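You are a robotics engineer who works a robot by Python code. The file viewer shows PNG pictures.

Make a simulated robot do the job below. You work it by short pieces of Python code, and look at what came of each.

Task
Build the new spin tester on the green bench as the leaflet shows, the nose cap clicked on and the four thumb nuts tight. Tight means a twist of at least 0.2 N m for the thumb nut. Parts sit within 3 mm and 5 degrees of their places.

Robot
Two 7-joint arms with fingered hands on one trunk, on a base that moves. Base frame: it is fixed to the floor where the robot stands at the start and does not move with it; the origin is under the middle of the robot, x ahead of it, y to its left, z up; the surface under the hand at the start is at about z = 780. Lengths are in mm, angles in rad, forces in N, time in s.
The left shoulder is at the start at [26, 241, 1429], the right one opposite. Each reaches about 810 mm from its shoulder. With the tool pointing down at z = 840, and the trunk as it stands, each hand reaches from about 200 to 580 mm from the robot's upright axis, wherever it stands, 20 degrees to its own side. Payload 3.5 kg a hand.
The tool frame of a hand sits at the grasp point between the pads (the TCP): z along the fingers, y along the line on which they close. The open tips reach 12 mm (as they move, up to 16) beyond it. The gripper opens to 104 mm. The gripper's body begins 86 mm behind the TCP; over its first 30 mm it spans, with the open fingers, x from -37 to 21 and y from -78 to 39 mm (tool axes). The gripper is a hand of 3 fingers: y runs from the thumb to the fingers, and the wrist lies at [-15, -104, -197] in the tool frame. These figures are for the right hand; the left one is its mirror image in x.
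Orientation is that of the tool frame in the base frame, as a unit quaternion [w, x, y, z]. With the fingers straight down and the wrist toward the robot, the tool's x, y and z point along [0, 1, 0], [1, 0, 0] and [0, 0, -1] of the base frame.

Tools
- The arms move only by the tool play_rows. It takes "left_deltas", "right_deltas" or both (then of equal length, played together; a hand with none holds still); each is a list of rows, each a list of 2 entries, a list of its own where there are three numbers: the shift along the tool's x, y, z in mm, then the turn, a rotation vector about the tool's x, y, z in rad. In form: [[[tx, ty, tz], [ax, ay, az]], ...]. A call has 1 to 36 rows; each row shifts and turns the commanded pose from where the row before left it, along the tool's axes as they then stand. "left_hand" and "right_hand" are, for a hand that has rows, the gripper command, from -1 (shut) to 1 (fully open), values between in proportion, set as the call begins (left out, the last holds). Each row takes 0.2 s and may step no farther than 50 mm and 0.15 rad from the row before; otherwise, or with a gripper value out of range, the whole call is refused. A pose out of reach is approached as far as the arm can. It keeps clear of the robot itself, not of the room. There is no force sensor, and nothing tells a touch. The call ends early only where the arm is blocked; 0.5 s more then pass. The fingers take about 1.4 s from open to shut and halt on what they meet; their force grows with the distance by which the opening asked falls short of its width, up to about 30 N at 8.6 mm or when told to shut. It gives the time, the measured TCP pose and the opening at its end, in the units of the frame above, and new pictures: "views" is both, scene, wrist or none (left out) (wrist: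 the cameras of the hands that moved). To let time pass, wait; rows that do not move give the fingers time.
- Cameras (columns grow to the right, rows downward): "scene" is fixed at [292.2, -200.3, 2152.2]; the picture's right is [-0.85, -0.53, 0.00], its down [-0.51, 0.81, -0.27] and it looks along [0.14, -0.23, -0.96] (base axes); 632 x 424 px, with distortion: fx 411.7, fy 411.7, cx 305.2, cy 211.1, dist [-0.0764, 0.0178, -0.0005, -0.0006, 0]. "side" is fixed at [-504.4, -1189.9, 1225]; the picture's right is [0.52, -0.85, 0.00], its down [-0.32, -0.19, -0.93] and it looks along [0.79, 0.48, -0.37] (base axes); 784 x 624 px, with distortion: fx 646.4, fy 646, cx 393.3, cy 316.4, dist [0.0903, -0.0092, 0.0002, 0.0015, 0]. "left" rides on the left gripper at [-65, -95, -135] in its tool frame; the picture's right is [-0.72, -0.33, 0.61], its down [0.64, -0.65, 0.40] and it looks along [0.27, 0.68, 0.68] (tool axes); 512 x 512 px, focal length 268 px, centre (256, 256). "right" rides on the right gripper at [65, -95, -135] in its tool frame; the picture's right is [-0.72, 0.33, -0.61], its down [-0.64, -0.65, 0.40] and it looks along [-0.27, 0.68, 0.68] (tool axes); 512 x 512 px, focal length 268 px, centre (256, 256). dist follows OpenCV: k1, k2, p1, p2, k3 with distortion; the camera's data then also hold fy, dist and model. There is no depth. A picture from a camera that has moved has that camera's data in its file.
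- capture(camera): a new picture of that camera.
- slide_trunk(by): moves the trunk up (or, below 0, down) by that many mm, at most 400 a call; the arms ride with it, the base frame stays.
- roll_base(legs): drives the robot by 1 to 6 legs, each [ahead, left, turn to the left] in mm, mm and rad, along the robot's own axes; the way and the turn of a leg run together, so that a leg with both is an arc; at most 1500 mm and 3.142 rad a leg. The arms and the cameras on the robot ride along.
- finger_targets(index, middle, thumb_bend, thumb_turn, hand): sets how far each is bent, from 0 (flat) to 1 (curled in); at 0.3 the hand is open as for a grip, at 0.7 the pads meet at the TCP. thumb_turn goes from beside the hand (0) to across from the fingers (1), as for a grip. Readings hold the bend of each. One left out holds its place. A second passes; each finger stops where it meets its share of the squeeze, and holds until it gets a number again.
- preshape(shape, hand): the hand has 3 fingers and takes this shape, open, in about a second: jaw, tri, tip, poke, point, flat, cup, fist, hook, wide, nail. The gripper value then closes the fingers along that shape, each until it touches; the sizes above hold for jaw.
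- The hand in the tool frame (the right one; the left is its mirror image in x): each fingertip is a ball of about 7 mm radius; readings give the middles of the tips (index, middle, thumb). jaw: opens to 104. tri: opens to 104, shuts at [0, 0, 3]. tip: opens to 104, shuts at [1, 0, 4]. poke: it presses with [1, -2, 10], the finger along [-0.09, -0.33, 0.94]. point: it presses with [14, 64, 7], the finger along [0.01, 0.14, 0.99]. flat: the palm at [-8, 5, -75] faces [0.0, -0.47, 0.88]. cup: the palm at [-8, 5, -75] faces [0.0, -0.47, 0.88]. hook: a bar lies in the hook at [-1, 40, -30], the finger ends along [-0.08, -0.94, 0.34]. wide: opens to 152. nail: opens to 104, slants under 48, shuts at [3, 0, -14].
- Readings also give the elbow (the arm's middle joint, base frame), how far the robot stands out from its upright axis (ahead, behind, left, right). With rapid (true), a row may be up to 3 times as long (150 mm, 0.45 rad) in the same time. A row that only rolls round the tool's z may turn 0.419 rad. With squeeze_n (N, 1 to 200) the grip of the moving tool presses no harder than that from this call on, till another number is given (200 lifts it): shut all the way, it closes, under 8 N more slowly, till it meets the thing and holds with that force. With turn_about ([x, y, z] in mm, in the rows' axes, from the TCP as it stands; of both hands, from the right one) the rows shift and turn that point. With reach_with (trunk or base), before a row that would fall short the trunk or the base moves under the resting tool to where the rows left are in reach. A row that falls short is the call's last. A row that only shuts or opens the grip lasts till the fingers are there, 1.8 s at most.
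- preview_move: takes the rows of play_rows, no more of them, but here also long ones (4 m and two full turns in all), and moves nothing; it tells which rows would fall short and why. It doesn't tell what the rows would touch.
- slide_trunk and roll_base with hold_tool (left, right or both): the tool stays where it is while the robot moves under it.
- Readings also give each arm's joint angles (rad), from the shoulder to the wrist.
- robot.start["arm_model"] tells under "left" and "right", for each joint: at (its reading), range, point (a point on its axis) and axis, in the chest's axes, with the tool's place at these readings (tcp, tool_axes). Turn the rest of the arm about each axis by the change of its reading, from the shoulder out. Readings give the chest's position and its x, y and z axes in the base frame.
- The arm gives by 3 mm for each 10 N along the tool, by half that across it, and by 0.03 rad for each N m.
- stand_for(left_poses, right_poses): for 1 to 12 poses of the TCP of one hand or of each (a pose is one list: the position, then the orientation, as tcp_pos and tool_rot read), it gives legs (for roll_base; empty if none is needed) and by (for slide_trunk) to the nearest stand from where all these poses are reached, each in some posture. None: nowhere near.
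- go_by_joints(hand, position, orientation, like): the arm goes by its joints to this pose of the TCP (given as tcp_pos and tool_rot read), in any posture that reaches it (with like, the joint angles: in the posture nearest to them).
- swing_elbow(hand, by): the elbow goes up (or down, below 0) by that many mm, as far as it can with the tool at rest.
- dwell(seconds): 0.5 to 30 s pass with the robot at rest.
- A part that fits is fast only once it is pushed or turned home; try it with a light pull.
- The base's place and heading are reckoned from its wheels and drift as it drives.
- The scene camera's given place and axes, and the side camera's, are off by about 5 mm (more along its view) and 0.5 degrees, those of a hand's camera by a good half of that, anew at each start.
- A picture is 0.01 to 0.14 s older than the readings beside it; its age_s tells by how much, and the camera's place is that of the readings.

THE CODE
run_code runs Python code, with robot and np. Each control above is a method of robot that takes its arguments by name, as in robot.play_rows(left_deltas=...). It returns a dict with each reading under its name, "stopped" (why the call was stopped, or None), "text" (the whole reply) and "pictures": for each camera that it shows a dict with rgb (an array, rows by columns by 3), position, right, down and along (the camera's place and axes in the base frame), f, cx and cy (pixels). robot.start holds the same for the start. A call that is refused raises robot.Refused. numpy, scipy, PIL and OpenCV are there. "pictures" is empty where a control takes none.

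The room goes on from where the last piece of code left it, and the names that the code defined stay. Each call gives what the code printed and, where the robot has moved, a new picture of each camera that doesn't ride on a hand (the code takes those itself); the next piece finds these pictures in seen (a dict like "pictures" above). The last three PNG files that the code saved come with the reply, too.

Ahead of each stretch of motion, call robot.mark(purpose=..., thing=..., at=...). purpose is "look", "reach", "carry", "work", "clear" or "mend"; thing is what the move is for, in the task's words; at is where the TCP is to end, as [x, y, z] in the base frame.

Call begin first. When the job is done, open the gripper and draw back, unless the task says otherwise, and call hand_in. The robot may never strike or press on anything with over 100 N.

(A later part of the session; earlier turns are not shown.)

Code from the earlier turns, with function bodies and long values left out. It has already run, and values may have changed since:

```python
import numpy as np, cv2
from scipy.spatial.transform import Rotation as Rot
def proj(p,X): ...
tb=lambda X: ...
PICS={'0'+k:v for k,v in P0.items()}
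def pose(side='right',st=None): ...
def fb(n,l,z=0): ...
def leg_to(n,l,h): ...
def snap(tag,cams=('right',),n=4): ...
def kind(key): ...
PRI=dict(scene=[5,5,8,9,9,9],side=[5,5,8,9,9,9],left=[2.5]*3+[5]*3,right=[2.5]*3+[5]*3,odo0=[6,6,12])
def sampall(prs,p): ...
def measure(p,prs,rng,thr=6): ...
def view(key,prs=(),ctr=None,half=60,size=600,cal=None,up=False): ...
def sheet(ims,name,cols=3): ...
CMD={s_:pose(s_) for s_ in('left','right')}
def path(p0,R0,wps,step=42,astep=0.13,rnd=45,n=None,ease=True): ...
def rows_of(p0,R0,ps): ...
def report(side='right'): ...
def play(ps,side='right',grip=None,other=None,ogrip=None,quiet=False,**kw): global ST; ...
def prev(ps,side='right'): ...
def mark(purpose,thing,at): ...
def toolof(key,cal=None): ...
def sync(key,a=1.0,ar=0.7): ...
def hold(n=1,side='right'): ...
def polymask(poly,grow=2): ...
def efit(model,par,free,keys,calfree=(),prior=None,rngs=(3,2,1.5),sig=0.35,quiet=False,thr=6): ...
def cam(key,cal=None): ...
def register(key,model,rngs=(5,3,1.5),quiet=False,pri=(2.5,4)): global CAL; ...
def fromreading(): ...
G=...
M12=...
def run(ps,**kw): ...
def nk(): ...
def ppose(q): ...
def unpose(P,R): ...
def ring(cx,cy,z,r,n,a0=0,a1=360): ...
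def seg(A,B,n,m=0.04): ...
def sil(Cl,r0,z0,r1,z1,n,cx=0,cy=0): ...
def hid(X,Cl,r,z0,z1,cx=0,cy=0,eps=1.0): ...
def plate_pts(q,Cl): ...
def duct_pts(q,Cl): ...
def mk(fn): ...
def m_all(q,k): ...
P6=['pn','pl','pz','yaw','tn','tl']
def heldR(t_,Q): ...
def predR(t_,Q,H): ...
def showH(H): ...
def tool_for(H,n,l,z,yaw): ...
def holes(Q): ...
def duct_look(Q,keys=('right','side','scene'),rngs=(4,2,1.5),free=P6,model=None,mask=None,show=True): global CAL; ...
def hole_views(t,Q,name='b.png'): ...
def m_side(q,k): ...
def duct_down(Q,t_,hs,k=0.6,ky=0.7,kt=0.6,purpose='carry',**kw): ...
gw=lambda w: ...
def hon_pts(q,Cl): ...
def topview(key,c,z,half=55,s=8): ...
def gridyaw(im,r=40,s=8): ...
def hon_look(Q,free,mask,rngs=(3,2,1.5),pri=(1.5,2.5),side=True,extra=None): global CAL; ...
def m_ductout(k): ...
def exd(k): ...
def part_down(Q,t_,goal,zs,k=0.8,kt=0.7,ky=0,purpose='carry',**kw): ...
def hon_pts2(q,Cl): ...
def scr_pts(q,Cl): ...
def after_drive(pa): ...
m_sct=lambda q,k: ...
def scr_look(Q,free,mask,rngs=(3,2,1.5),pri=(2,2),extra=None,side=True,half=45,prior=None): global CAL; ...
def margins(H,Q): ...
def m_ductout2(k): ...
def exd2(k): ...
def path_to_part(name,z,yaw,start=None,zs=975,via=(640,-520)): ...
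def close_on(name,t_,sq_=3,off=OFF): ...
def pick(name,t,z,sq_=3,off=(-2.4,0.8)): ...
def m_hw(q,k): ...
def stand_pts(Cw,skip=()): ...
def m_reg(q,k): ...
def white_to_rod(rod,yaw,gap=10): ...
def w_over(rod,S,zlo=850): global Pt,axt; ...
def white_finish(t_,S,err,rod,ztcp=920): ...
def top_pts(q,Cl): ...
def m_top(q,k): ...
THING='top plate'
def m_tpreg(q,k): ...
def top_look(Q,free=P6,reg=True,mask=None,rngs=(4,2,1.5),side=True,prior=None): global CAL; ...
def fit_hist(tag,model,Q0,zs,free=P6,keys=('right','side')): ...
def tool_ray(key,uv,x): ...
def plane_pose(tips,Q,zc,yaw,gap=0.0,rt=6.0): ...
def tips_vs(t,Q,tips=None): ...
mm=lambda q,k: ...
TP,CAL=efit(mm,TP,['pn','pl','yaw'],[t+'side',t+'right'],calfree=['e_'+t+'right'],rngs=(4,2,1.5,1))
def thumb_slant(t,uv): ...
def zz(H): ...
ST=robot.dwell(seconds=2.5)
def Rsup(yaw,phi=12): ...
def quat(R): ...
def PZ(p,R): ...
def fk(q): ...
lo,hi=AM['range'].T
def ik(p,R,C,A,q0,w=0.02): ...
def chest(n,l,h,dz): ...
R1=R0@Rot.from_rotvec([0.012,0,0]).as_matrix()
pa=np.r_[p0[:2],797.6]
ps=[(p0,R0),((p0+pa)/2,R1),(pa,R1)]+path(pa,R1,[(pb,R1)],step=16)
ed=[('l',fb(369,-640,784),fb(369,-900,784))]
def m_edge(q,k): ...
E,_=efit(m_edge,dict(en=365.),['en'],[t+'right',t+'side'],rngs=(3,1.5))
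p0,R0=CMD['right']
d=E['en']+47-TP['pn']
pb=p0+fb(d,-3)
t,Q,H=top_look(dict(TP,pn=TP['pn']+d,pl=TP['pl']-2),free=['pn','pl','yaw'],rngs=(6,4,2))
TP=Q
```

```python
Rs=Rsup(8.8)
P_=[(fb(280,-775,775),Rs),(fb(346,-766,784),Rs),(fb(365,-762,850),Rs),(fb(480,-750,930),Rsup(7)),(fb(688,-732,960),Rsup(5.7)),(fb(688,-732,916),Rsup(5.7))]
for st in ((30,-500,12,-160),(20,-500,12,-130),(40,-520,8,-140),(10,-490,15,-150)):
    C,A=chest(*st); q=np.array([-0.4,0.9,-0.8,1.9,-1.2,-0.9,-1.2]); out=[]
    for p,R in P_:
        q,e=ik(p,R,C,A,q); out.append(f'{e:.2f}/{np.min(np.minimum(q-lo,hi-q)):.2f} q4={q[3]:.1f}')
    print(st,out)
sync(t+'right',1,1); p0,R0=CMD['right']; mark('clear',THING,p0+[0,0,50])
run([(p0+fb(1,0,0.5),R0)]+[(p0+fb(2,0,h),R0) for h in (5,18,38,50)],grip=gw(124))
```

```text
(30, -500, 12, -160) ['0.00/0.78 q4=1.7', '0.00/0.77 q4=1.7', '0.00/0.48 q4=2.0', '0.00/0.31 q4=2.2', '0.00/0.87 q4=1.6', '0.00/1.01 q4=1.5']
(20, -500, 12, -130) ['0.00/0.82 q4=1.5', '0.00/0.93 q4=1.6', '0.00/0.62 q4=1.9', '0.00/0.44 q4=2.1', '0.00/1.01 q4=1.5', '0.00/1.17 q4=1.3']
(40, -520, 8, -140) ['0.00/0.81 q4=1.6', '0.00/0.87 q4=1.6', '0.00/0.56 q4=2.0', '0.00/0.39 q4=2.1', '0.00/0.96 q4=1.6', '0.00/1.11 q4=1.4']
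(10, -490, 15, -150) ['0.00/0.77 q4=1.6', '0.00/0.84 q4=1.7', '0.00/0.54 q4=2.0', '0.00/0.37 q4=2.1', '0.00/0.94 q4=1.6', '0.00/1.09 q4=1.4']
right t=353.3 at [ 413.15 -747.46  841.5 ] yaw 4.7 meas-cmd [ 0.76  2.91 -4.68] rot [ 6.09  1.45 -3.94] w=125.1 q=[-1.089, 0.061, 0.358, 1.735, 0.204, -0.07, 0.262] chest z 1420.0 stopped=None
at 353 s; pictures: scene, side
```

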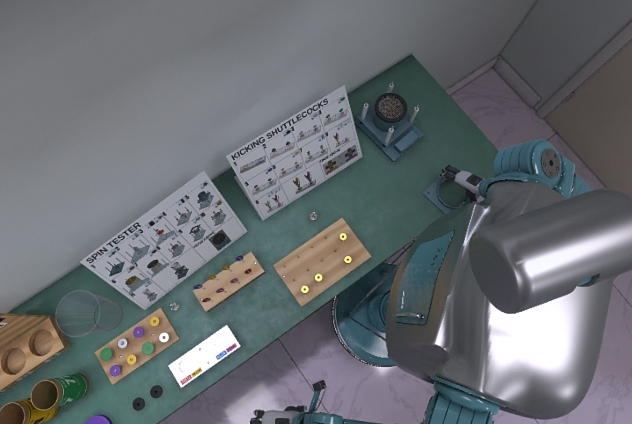

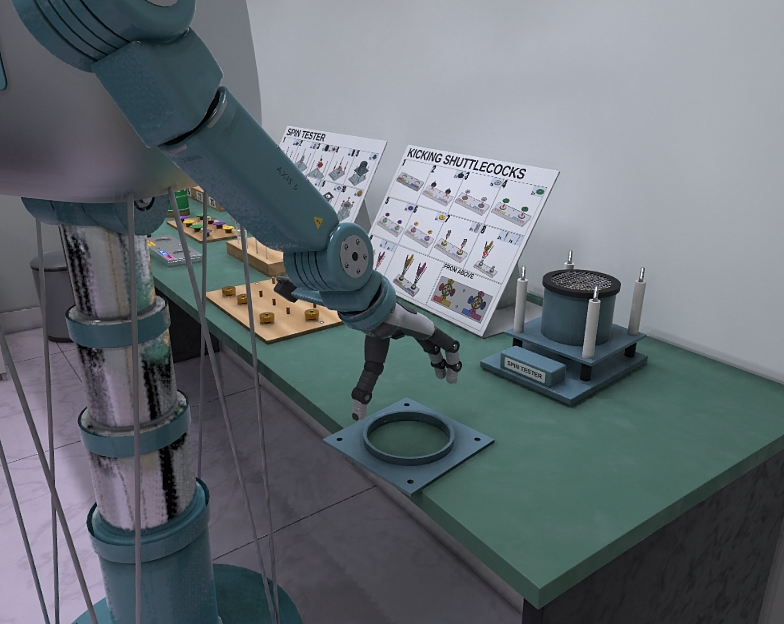

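```python
BASE1=np.array(ST['robot x, y, heading']); BASE_HOME=BASE1.copy(); LEG=leg_to(30,-510,10); print(LEG)
mark('mend',THING,fb(100,-925,846))
ST=robot.roll_base(legs=[LEG]); after_drive(None); print(ST['robot x, y, heading'],ST['stopped'])
z0=ST['chest position'][2]
ST=robot.slide_trunk(by=-135,hold_tool='right'); report('right'); print(ST['chest position'],ST['chest axes'],ST['left_tcp_pos'])
CMD['left']=pose('left'); print(tb(CMD['left'][0]))
```

```text
[-187.73135099364725, -44.51016590340447, -0.39465681500327987]
right t=355.3 at [ 106.48 -919.21  841.2 ] yaw -16.8 meas-cmd [ 2.94  5.58 -4.98] rot [ 5.09 -2.01 -5.16] w=125.1 q=[-1.087, 0.061, 0.358, 1.733, 0.204, -0.068, 0.262] chest z 1419.7 stopped=None
[-179.0, -486.0, -0.202] None
right t=356.3 at [ 105.09 -919.25  842.3 ] yaw -16.8 meas-cmd [ 1.55  5.54 -3.88] rot [ 3.76 -3.49 -5.11] w=125.1 q=[-1.15, 0.058, 0.37, 1.833, 0.199, -0.103, 0.29] chest z 1397.9 stopped=None
[-170.9, -484.8, 1397.9] [[0.9791, -0.202, -0.0249], [0.202, 0.9794, 0.0], [0.0244, -0.0051, 0.9997]] [194.0, -148.3, 1002.7]
[ 236.2   -61.95 1002.7 ]
at 356 s; pictures: scene, side
```

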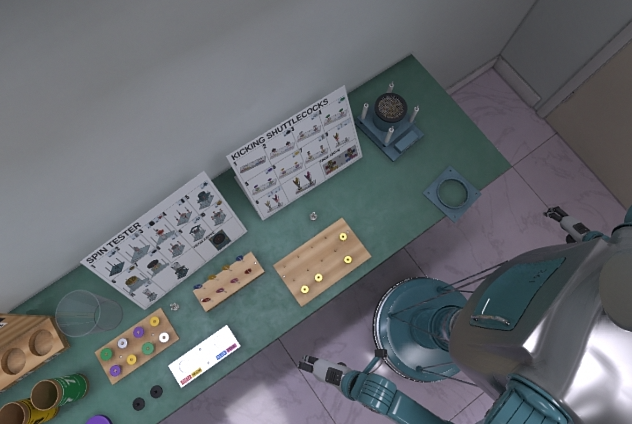

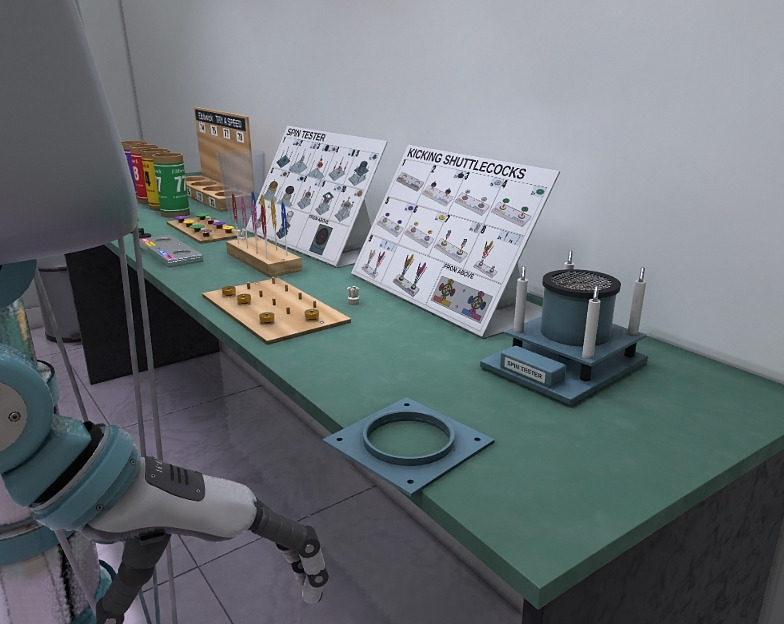

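```python
ST=robot.slide_trunk(by=-113); report('right'); print(ST['chest position'],ST['chest axes'],tb(np.array(ST['left_tcp_pos'])))
CMD['left']=pose('left'); CMD['right']=fromreading()
Cp=np.array(ST['chest position']); Ca=np.array(ST['chest axes']).T
pp=fb(270,-778,772); qg,e=ik(pp,Rs,Cp,Ca,np.array([-0.4,0.9,-0.8,1.7,-1.2,-0.9,-1.2])); q0=np.array(ST['right_joint angles']); print(qg.round(2),e)
def jpath(q0,q1,n): 
    o=[]
    for u in np.linspace(0,1,n+1)[1:]:
        p,R,pts=fk(q0+(q1-q0)*u); o.append((Cp+Ca@p,Ca@R))
    return o
J=jpath(q0,qg,12)
for p,R in J: print(tb(p).round(0),tb(R[:,2]).round(2),tb(p+R@[65,-95,-135]).round(0))
print(sum(Rot.from_matrix(a[1].T@b[1]).magnitude() for a,b in zip(J[:-1],J[1:])))
```

```text
right t=358.3 at [ 105.28 -919.72  729.7 ] yaw -16.8 meas-cmd [   1.74    5.08 -116.48] rot [ 3.76 -3.49 -5.11] w=125.1 q=[-1.143, 0.061, 0.365, 1.819, 0.182, -0.049, 0.323] chest z 1282.0 stopped=None
[-152.6, -489.4, 1282.0] [[0.9767, -0.2015, -0.074], [0.202, 0.9794, 0.0], [0.0725, -0.015, 0.9973]] [236.5  -62.15 890.2 ]
[-0.35  0.79 -1.15  1.55 -1.54 -1.17 -0.76] 0.0019710911737096525
[ 110. -879.  698.] [-0.09 -0.12 -0.99] [  29. -795.  832.]
[ 113. -849.  676.] [-0.13 -0.22 -0.97] [  23. -777.  811.]
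[ 116. -829.  661.] [-0.11 -0.35 -0.93] [  17. -770.  795.]
[ 124. -818.  651.] [-0.02 -0.48 -0.87] [  14. -772.  783.]
[ 136. -814.  647.] [ 0.12 -0.59 -0.8 ] [  17. -781.  775.]
[ 154. -814.  650.] [ 0.3  -0.65 -0.7 ] [  26. -795.  770.]
[ 177. -815.  658.] [ 0.5  -0.65 -0.57] [  40. -812.  771.]
[ 202. -814.  672.] [ 0.69 -0.59 -0.42] [  59. -827.  776.]
[ 227. -810.  692.] [ 0.85 -0.46 -0.26] [  80. -841.  786.]
[ 249. -802.  716.] [ 0.95 -0.28 -0.09] [ 101. -851.  800.]
[ 264. -791.  743.] [ 1.   -0.07  0.07] [ 118. -859.  818.]
[ 270. -778.  772.] [0.97 0.15 0.21] [ 130. -865.  837.]
3.354320449852355
at 358 s; pictures: scene, side
```

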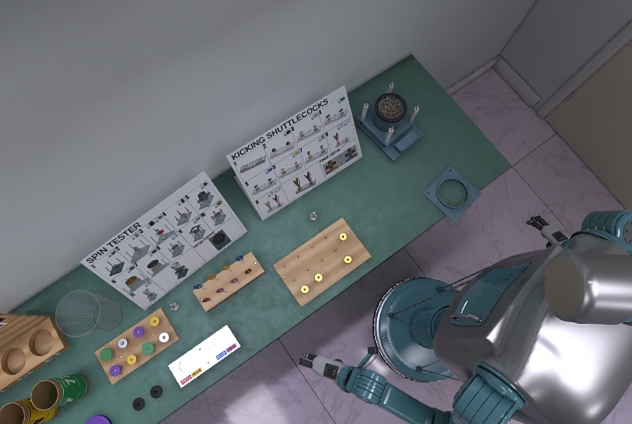

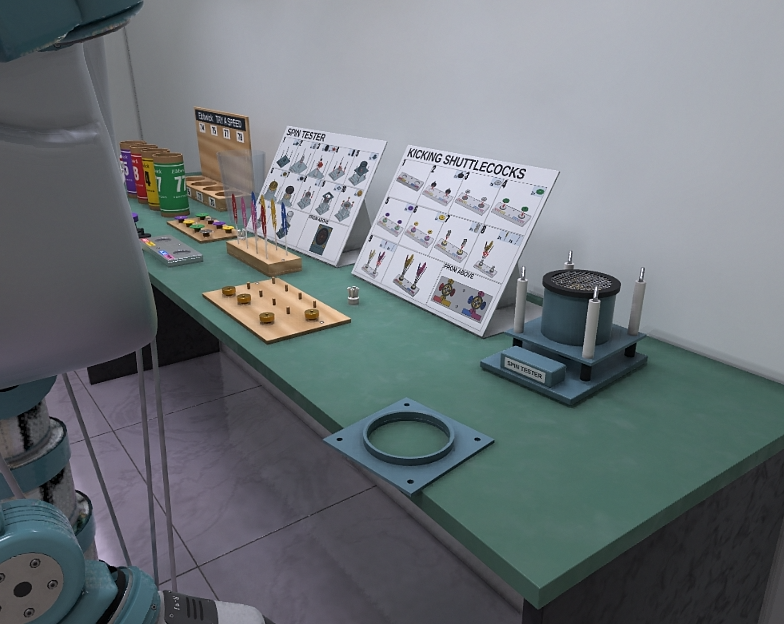

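```python
n=27; w=np.ones(n); w[0]=.5; w[-1]=.35; w[-2]=.75; us=np.cumsum(w)/w.sum()
def jp(u): p,R,_=fk(q0+(qg-q0)*u); return Cp+Ca@p,Ca@R
U=np.linspace(0,1,200); JJ=[jp(u) for u in U]; s=np.r_[0,np.cumsum([Rot.from_matrix(a[1].T@b[1]).magnitude() for a,b in zip(JJ[:-1],JJ[1:])])]
p00,R00=jp(0); p0,R0=CMD['right']; dp=p0-p00; dR=Rot.from_matrix(R0@R00.T).as_rotvec()
ps=[]
for v in us:
    u=np.interp(v*s[-1],s,U); p,R=jp(u); ps.append((p+dp*(1-v),Rot.from_rotvec(dR*(1-v)).as_matrix()@R))
print(max(np.linalg.norm(r[1]) for r in rows_of(p0,R0,ps)),max(np.linalg.norm(r[0]) for r in rows_of(p0,R0,ps)))
print(prev(ps)[:700])
```

```text
0.14209341958346489 25.42002910613807
every row is in reach
right fingertips at the last pose, as now bent (base frame): [[-38.0, -830.0, 699.0], [-33.0, -814.0, 698.0], [-66.0, -817.0, 834.0]]
at 358 s; pictures: scene, side
```

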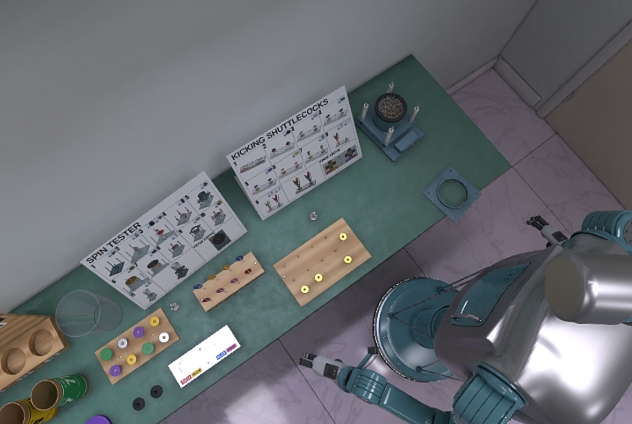

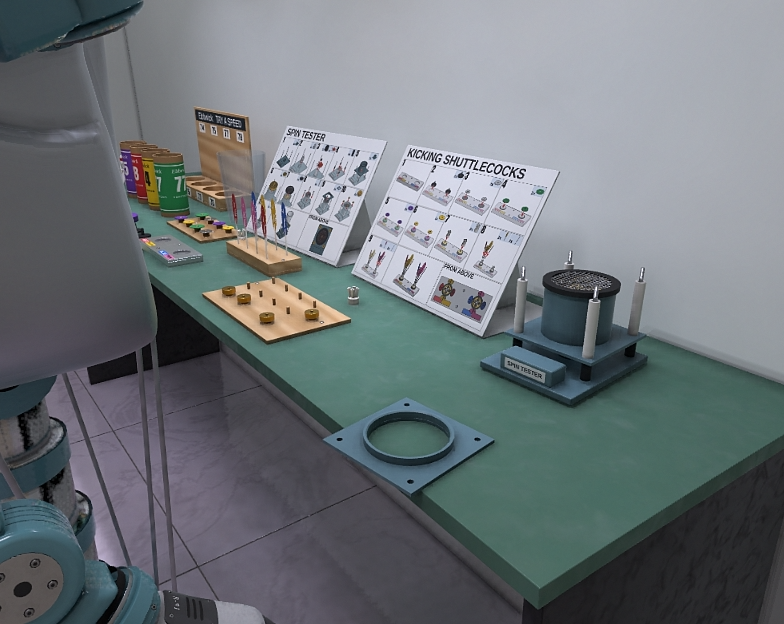

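```python
pe=fb(298,-773.5,784); off=pe-ps[-1][0]
ps2=[(p+off*max(0,(v-0.6)/0.4)**1.5,R) for (p,R),v in zip(ps,us)]
mark('reach',THING,pe); run(ps2,grip=gw(34),squeeze_n=20); print(ST['right_fingertips'])
t=nk(); snap(t,('right','side','scene'),3)
sheet([view(t+'right',m_top(TP,t+'right'),ctr=(256,256),half=256,size=900),view(t+'side',m_top(TP,t+'side'),ctr=ppose(TP)[0]+fb(-60,0),half=130,size=900)],'a.png')
```

```text
right t=364.4 at [ 300.97 -771.84  781.3 ] yaw 9.6 meas-cmd [ 2.97  1.66 -2.7 ] rot [ 4.41 -1.38 -4.93] w=33.6 q=[-0.682, 0.531, -0.464, 1.62, -1.922, -0.688, -0.744] chest z 1281.8 stopped=None
[[5.9, 23.5, 4.2], [-10.3, 24.0, 3.9], [0.0, -25.2, 3.4]]
at 364 s; pictures: scene, side, a.png
```

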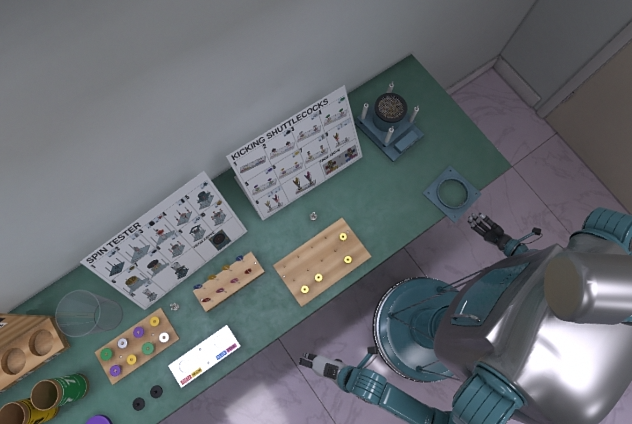

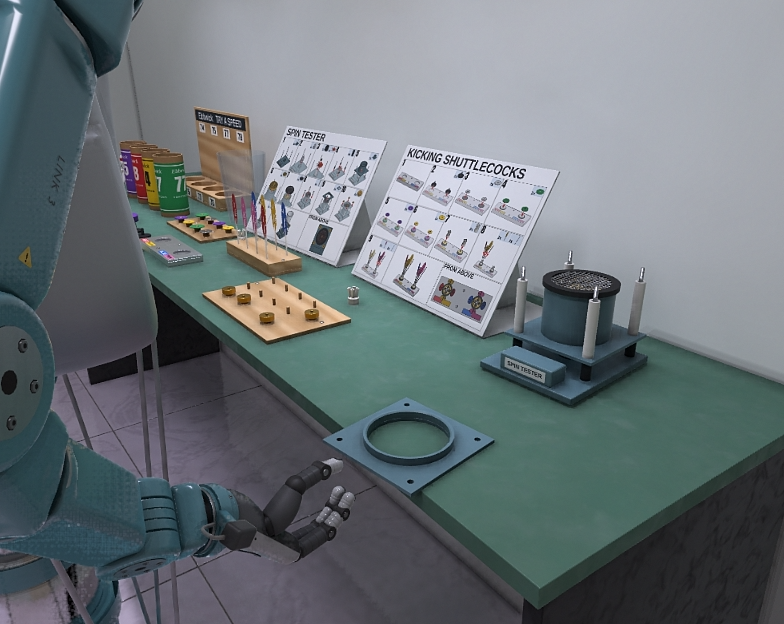

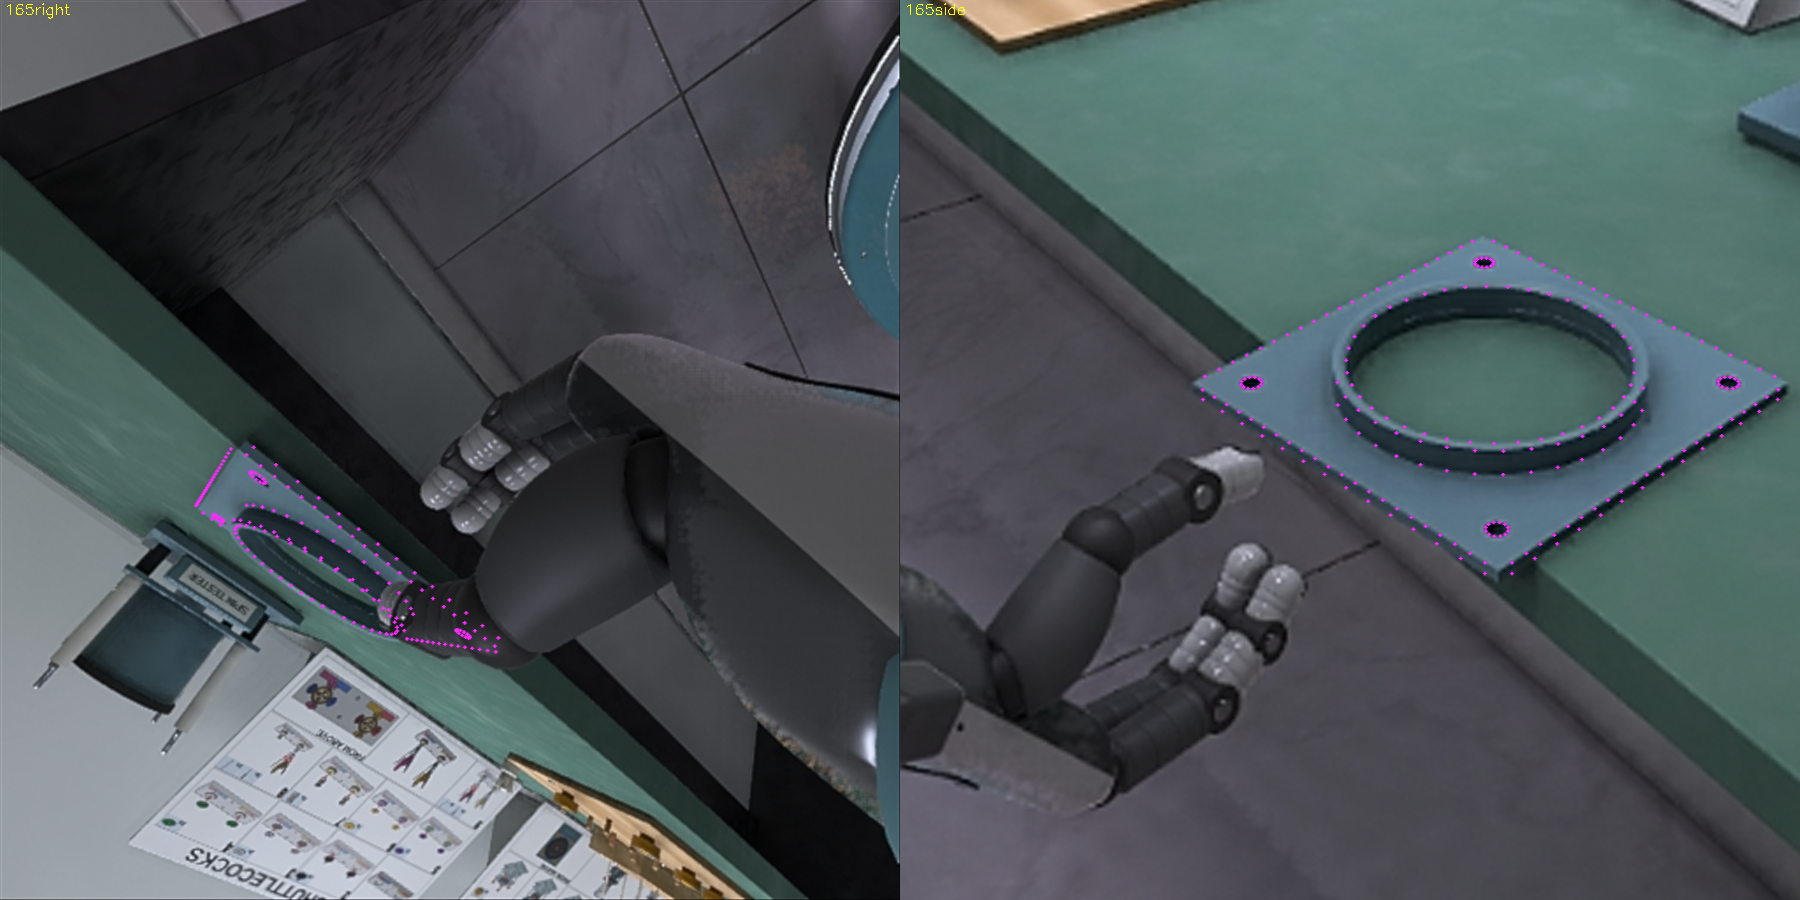

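```python
MS=polymask([(1024,440),(850,405),(740,372),(680,378),(560,440),(470,540),(480,585),(530,615),(500,655),(445,655),(425,690),(440,730),(520,760),(620,765),(770,680),(880,870),(1024,1000)],3)
PICS[t+'right']['mask']=MS
TP,_=efit(m_top,TP,['pn','pl','yaw'],[t+'side',t+'scene'],rngs=(2,1.5))
register(t+'right',m_tpreg,rngs=(5,3,2,1.5),pri=(5,8))
def tip_pr(t,rr=(7.1,7.1,7.6)):
    T,R=toolof(t+'right'); return [T+R@np.array(f) for f in PICS[t+'right']['st']['right_fingertips']],rr
def balls(key,t):
    C=cam(key)['position']; o=[]
    for c,r in zip(*tip_pr(t)):
        d=(c-C)/np.linalg.norm(c-C); a=np.cross(d,[0,0,1.]); a/=np.linalg.norm(a); b=np.cross(d,a); an=np.linspace(0,2*np.pi,16,endpoint=False)[:,None]
        o.append(('p',c+r*(np.cos(an)*a+np.sin(an)*b),-np.sin(an)*a+np.cos(an)*b))
    return o
c=toolof(t+'right')[0]
sheet([view(t+'right',m_tpreg(G,t+'right'),ctr=(140,330),half=130,size=640),view(t+'side',balls(t+'side',t),ctr=c,half=45,size=640),view(t+'scene',balls(t+'scene',t)+m_top(TP,t+'scene'),ctr=c+fb(20,0),half=22,size=640)],'a.png')
def tips_pl(t,Q,tips=None):
    T,R=toolof(t+'right'); P,Rp=ppose(Q)
    print('tips in plate frame',[(Rp.T@(T+R@np.array(f)-P)).round(1).tolist() for f in (tips or PICS[t+'right']['st']['right_fingertips'])])
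tips_pl(t,TP)
```

```text
pn=412.99(0.09)  pl=-756.21(0.09)  yaw=8.77(0.09)
    165side 236/236 med 0.11;    165scene 208/208 med 0.17;

    165right 321/393 med 0.25;
e [-1.32 -2.05 -2.3   3.08 -2.88 -3.05] tcp [ 299.43 -775.07  785.39]
tips in plate frame [[-106.0, -7.0, -21.5], [-106.3, 9.2, -22.0], [-117.1, -1.5, 25.9]]
at 364 s; pictures: a.png
```

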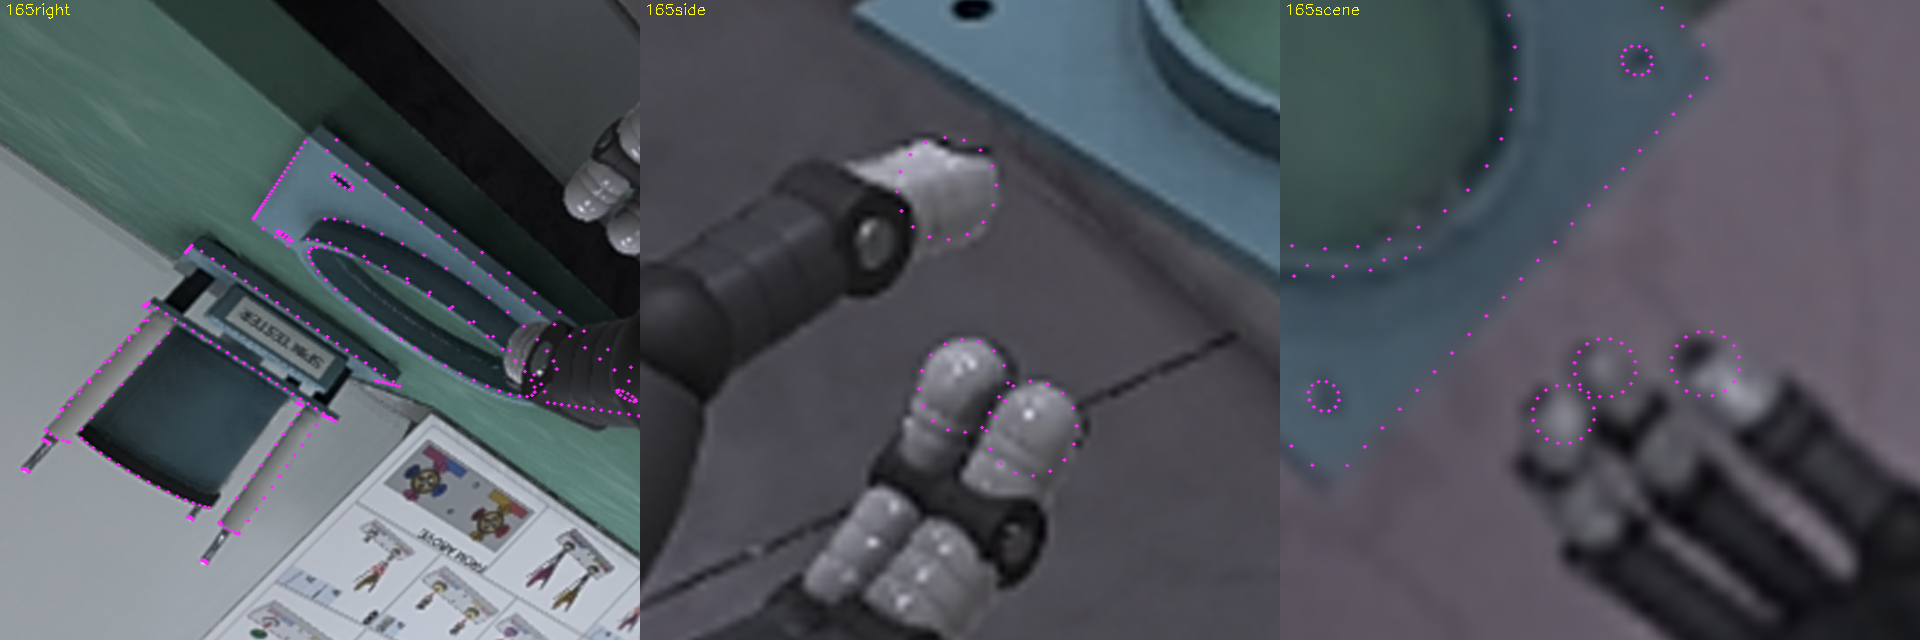

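```python
sync(t+'right',1,0.8); p0,R0=CMD['right']; P,Rp=ppose(TP)
Rs=Rsup(TP['yaw']); tg=P+Rp@np.array([-68.5,-1.0,1.0])
ps=path(p0,R0,[(tg-Rp@[12,0,0],Rs),(tg,Rs)],step=14,rnd=8); mark('reach',THING,tg); run(ps,grip=gw(17))
def sup_look(Q,free=(),mask=None,pri=(4,6),rngs=(4,2,1.5)):
    t=nk(); snap(t,('right','side','scene'),3); PICS[t+'right']['mask']=MS if mask is None else mask
    CAL['e_'+t+'right']=ELAST[0].copy(); PRI['e_'+t+'right']=[pri[0]]*3+[pri[1]]*3
    return t
ELAST=[CAL['e_165right'].copy()]
t=sup_look(TP); register(t+'right',m_tpreg,rngs=(4,2,1.5),pri=(5,8)); ELAST[0]=CAL['e_'+t+'right'].copy()
ctips=[[6,8.5,4],[-11,8.5,4],[0,-9,3]]
tips_pl(t,TP); tips_pl(t,TP,ctips); c=toolof(t+'right')[0]
sheet([view(t+'right',m_tpreg(G,t+'right'),ctr=(170,320),half=150,size=900),view(t+'side',balls(t+'side',t)+m_top(TP,t+'side'),ctr=c,half=55,size=900)],'a.png')
```

```text
right t=365.7 at [ 345.16 -763.98  780.3 ] yaw 7.9 meas-cmd [-0.28  3.66 -5.5 ] rot [-3.39  2.64 -1.09] w=18.9 q=[-0.602, 0.499, -0.41, 1.63, -1.829, -0.571, -0.85] chest z 1281.8 stopped=None

    166right 313/395 med 0.25;
e [-2.13 -2.74 -1.65  5.48 -4.04 -2.79] tcp [ 343.56 -767.43  785.34]
tips in plate frame [[-62.8, -5.7, -13.6], [-64.1, 10.9, -13.5], [-71.9, 0.0, 16.5]]
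tips in plate frame [[-64.7, -6.5, -7.0], [-64.7, 10.5, -6.9], [-69.2, -0.5, 10.0]]
at 366 s; pictures: scene, side, a.png
```

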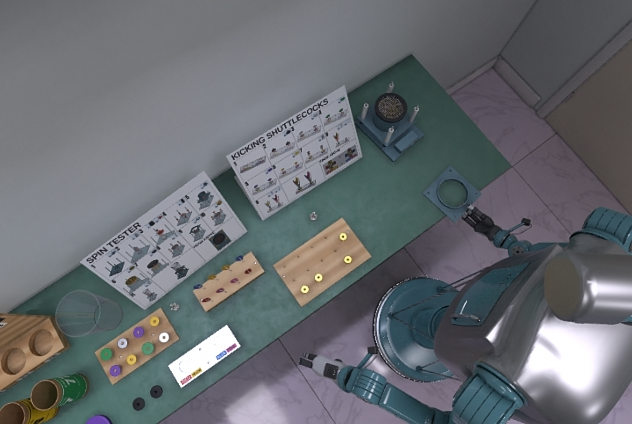

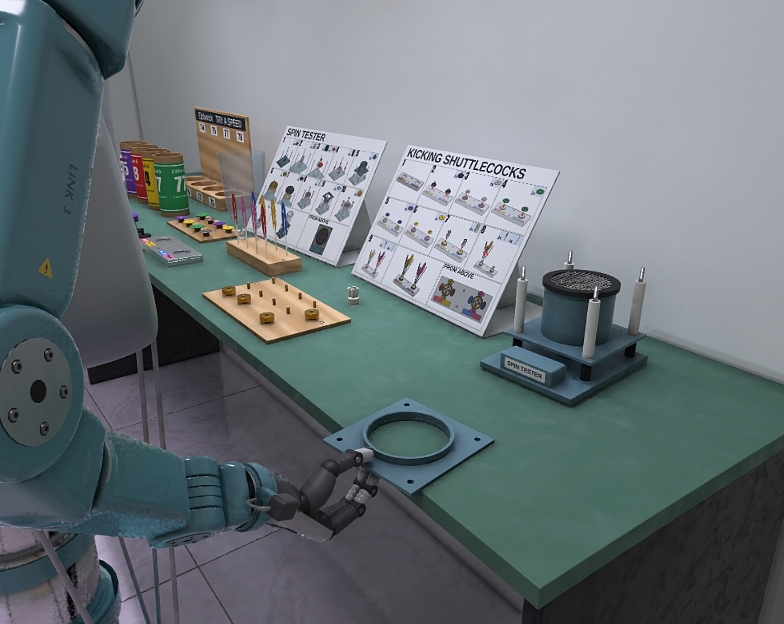

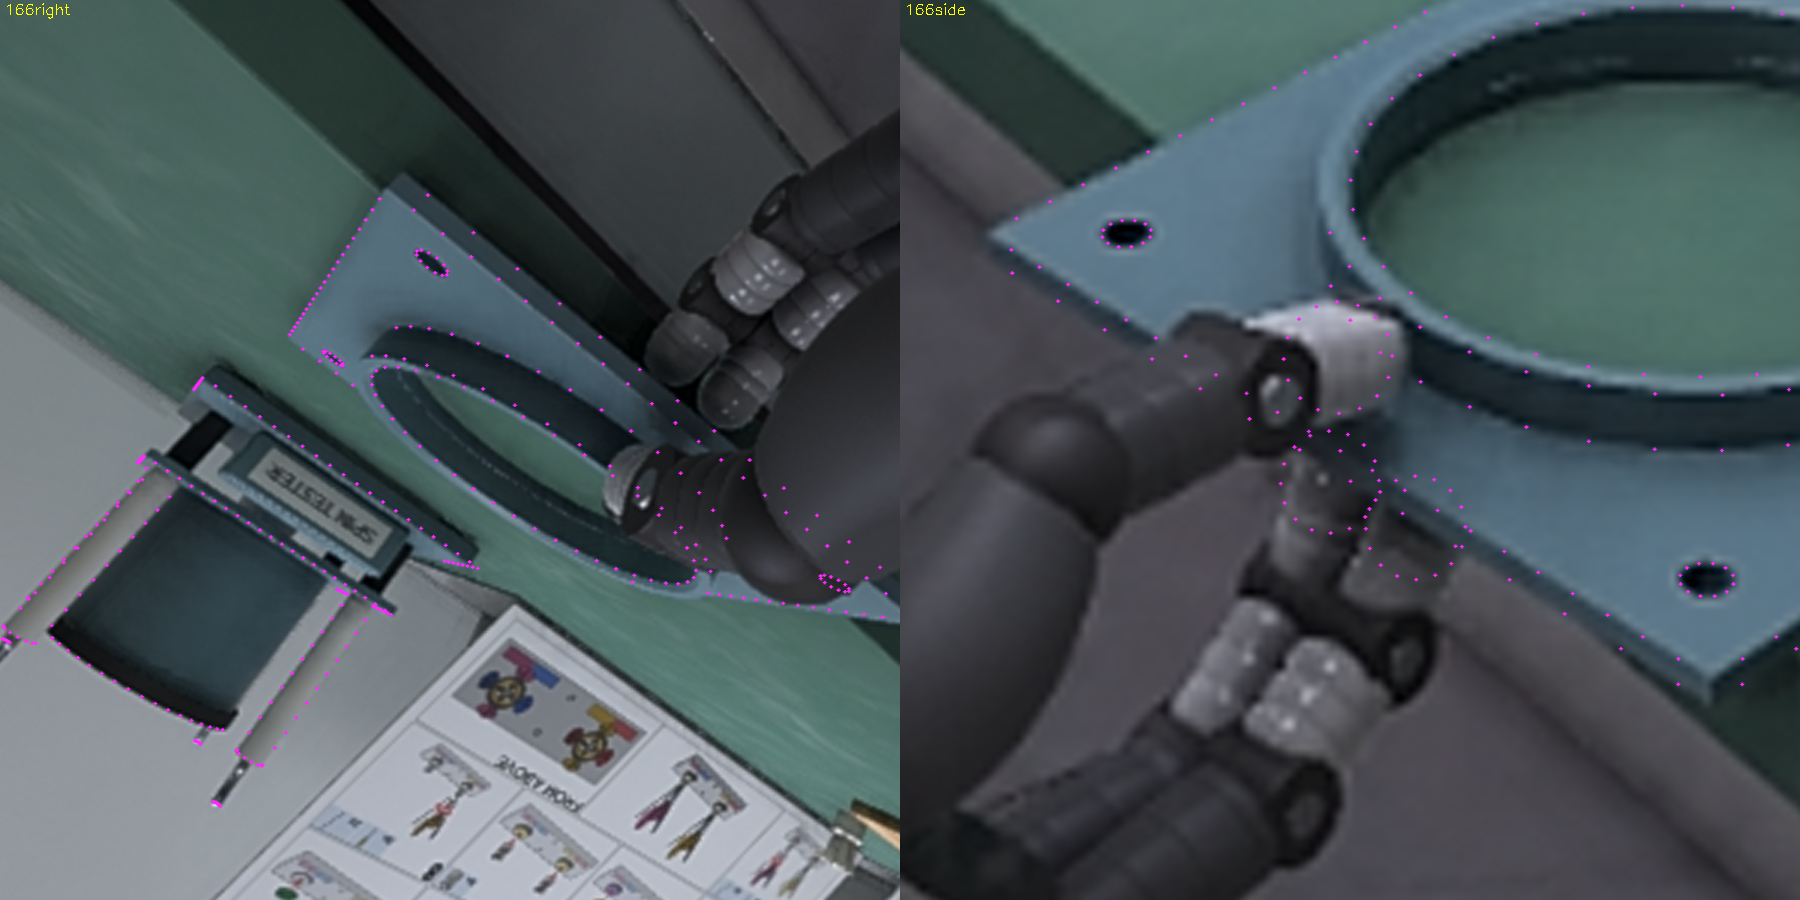

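```python
sync(t+'right',1,1); p0,R0=CMD['right']; d=Rp@np.array([2.8,-0.4,0.3]); mark('reach',THING,p0+d)
play([(p0+d*f,R0) for f in (0.5,1)],quiet=True)
play(hold(1),grip=-1,squeeze_n=13); print(ST['right_fingertips'],ST['right_bend'])
```

```text
right t=367.6 at [ 349.93 -763.72  780.6 ] yaw 8.1 meas-cmd [ 3.54  3.68 -5.04] rot [-4.63 -0.01 -6.  ] w=0.0 q=[-0.599, 0.499, -0.408, 1.63, -1.824, -0.565, -0.853] chest z 1281.9 stopped=None
[[5.6, 5.7, 4.8], [-11.3, 6.8, 3.3], [0.2, -9.2, 3.6]] [0.69, 0.7, 0.7, 1.0]
at 368 s; pictures: scene, side
```

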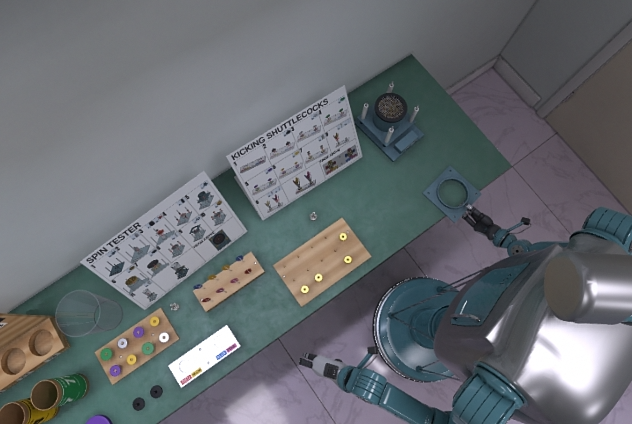

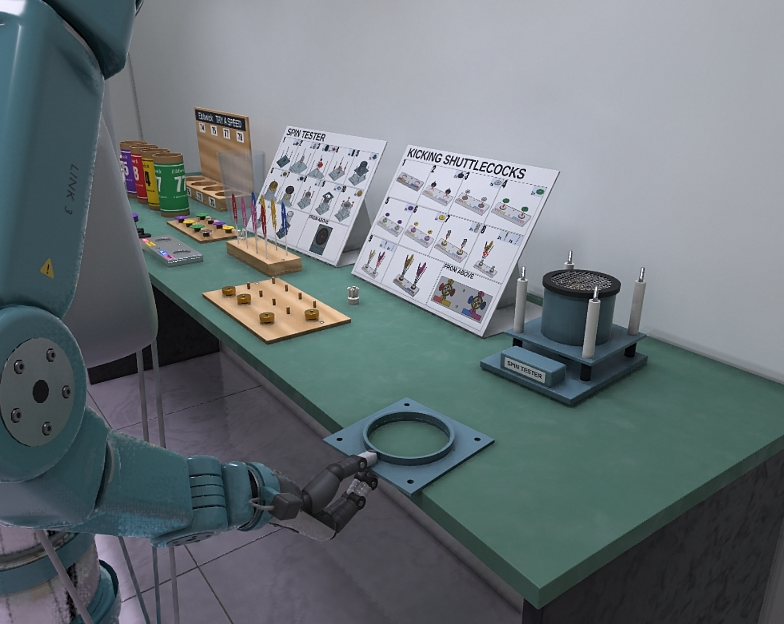

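```python
MS2=MS|M12
def sup_fit(Q,free=P6,rngs=(4,2,1.5),prior=None,scene=True,half=85,extra=None):
    global CAL
    t=sup_look(Q,mask=MS2); keys=[t+'right',t+'side']+([t+'scene'] if scene else [])
    Q,_=efit(m_top,Q,free,keys[1:],rngs=rngs,quiet=True,prior=prior)
    m=lambda q,k:m_top(q,k)+(m_reg(G,k) if kind(k)=='right' else [])
    _,CAL=efit(m,Q,[],keys[:1],calfree=['e_'+t+'right'],rngs=(5,3,2),quiet=True)
    Q,CAL=efit(m,Q,free,keys,calfree=['e_'+t+'right'],rngs=(2,1.5,1),prior=prior); ELAST[0]=CAL['e_'+t+'right'].copy()
    print(ELAST[0],tb(toolof(t+'right')[0])); H=heldR(t,Q); print('in tool',H[0],'normal',H[1][:,2]*1000,'ahead',H[1][:,0]*1000); tips_pl(t,Q); c=ppose(Q)[0]
    sheet([view(t+'right',m(Q,t+'right'),ctr=(190,310),half=170,size=900),view(t+'side',m(Q,t+'side')+(extra or []),ctr=c+[0,0,5],half=half,size=900)],'a.png')
    return t,Q,H
t,Q,H=sup_fit(TP)
```

```text
pn=413.00(0.15)  pl=-756.18(0.15)  pz=784.80(0.13)  yaw=8.82(0.07)  tn=1.30(1.02)  tl=0.35(1.24)
    167right 301/392 med 0.24;    167side 232/236 med 0.13;    167scene 206/208 med 0.17;
[-1.16 -2.45 -2.48  6.62 -5.63 -3.64] [ 345.97 -767.99  785.42]
in tool [-1.14 14.43 66.51] normal [  -3.51 -978.88  204.39] ahead [  3.59 204.38 978.88]
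tips in plate frame [[-62.2, -7.0, -4.1], [-63.5, 9.9, -5.4], [-66.4, -1.6, 10.3]]
at 368 s; pictures: a.png
```

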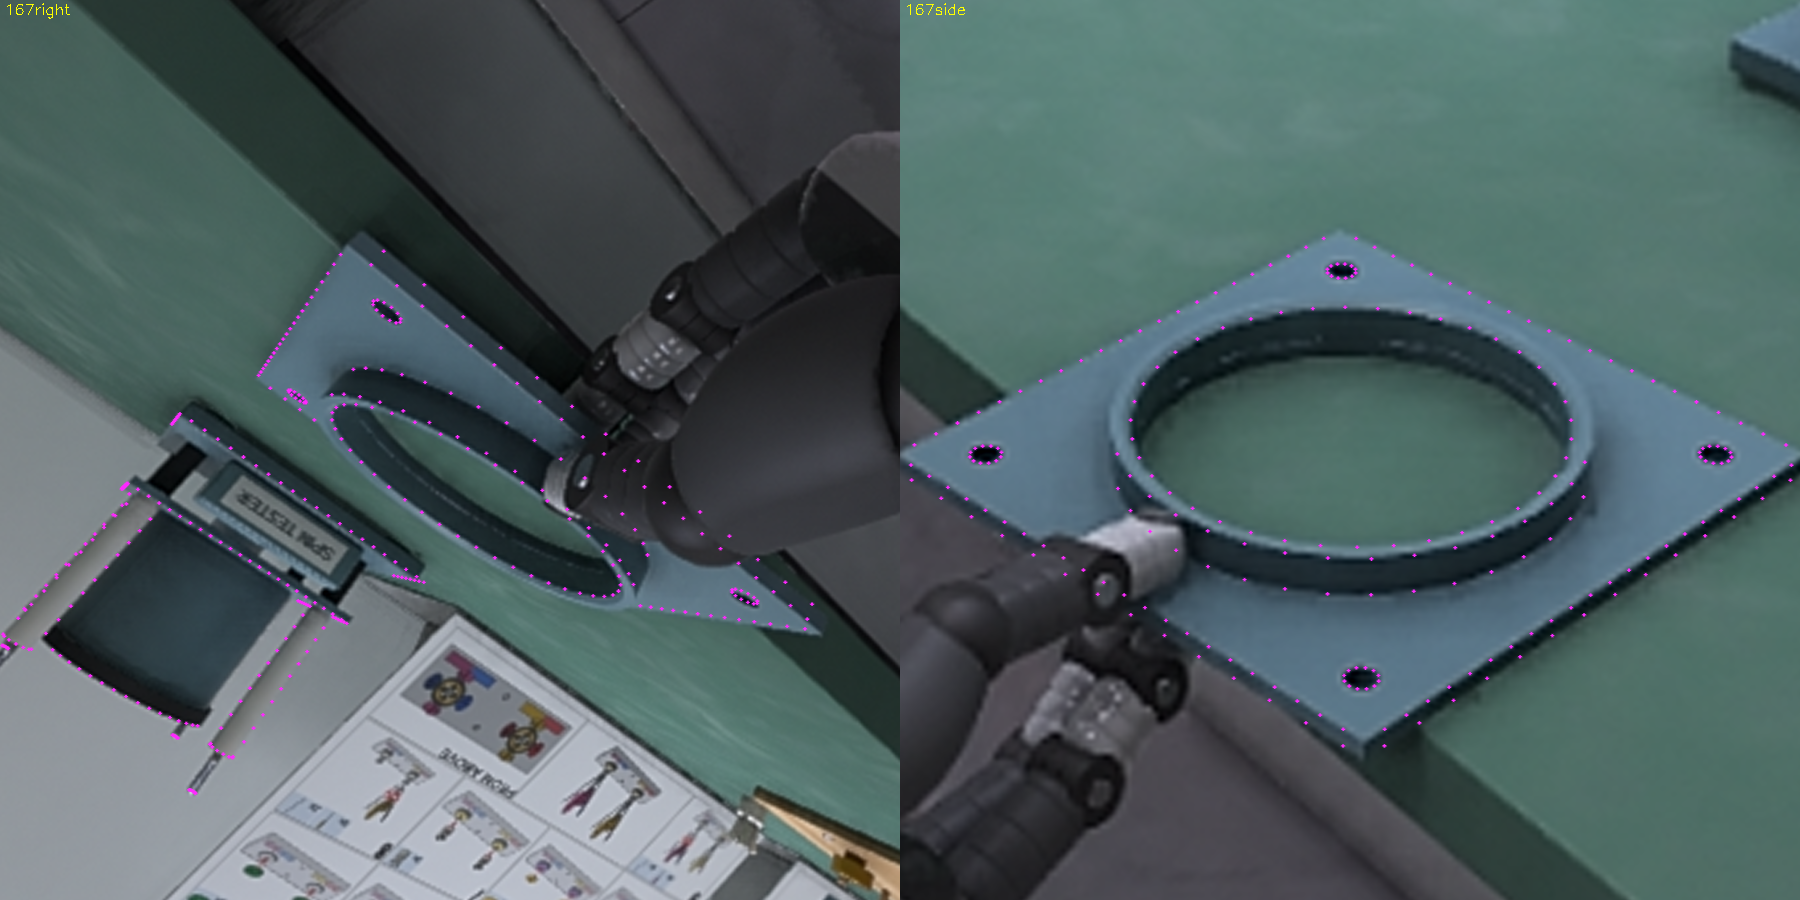

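```python
H0=H; sync(t+'right',1,1); p0,R0=CMD['right']; mark('carry',THING,p0+[0,0,14])
play([(p0+[0,0,h],R0) for h in (1,3,6,9.5,12.5,14)]); print(ST['right_fingertips'],ST['right_bend'])
tq=nk(); snap(tq,('side','scene'),2)
best=None
for tn in (0,40,80,120):
    Qa=dict(Q,pz=Q['pz']+14-0.066*tn,tn=tn); Qa,_=efit(m_top,Qa,P6,[tq+'side'],rngs=(6,4,2,1.5),quiet=True)
    p=cam(tq+'side'); m,n,w=measure(p,m_top(Qa,tq+'side'),1.5); e=((proj(p,sampall(m_top(Qa,tq+'side'),p)[0])-m)*n).sum(1); sc=(w*(np.abs(e)<0.5)).sum()
    if best is None or sc>best[0]: best=(sc,Qa)
t,Q,H=sup_fit(best[1])
```

```text
right t=369.1 at [ 349.67 -763.61  795.1 ] yaw 8.0 meas-cmd [ 3.7   4.38 -4.32] rot [-6.29  2.42 -6.45] w=0.0 q=[-0.641, 0.501, -0.368, 1.707, -1.773, -0.532, -0.927] chest z 1281.8 stopped=None
[[5.3, 6.0, 4.7], [-10.4, 7.3, 2.9], [0.1, -8.6, 2.4]] [0.68, 0.7, 0.7, 1.0]
pn=413.20(0.15)  pl=-752.47(0.15)  pz=793.80(0.13)  yaw=11.30(0.08)  tn=67.29(1.00)  tl=21.35(1.18)
    169right 292/395 med 0.25;    169side 232/236 med 0.15;    169scene 206/208 med 0.20;
[-2.2  -1.56 -1.54  4.58 -1.01 -1.3 ] [ 347.9  -767.28  798.64]
in tool [-4.49 18.23 64.46] normal [ -11.21 -962.89  269.66] ahead [-40.81 269.9  962.02]
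tips in plate frame [[-61.2, -7.2, -4.4], [-61.9, 8.5, -6.0], [-67.1, -2.0, 9.0]]
at 369 s; pictures: scene, side, a.png
```

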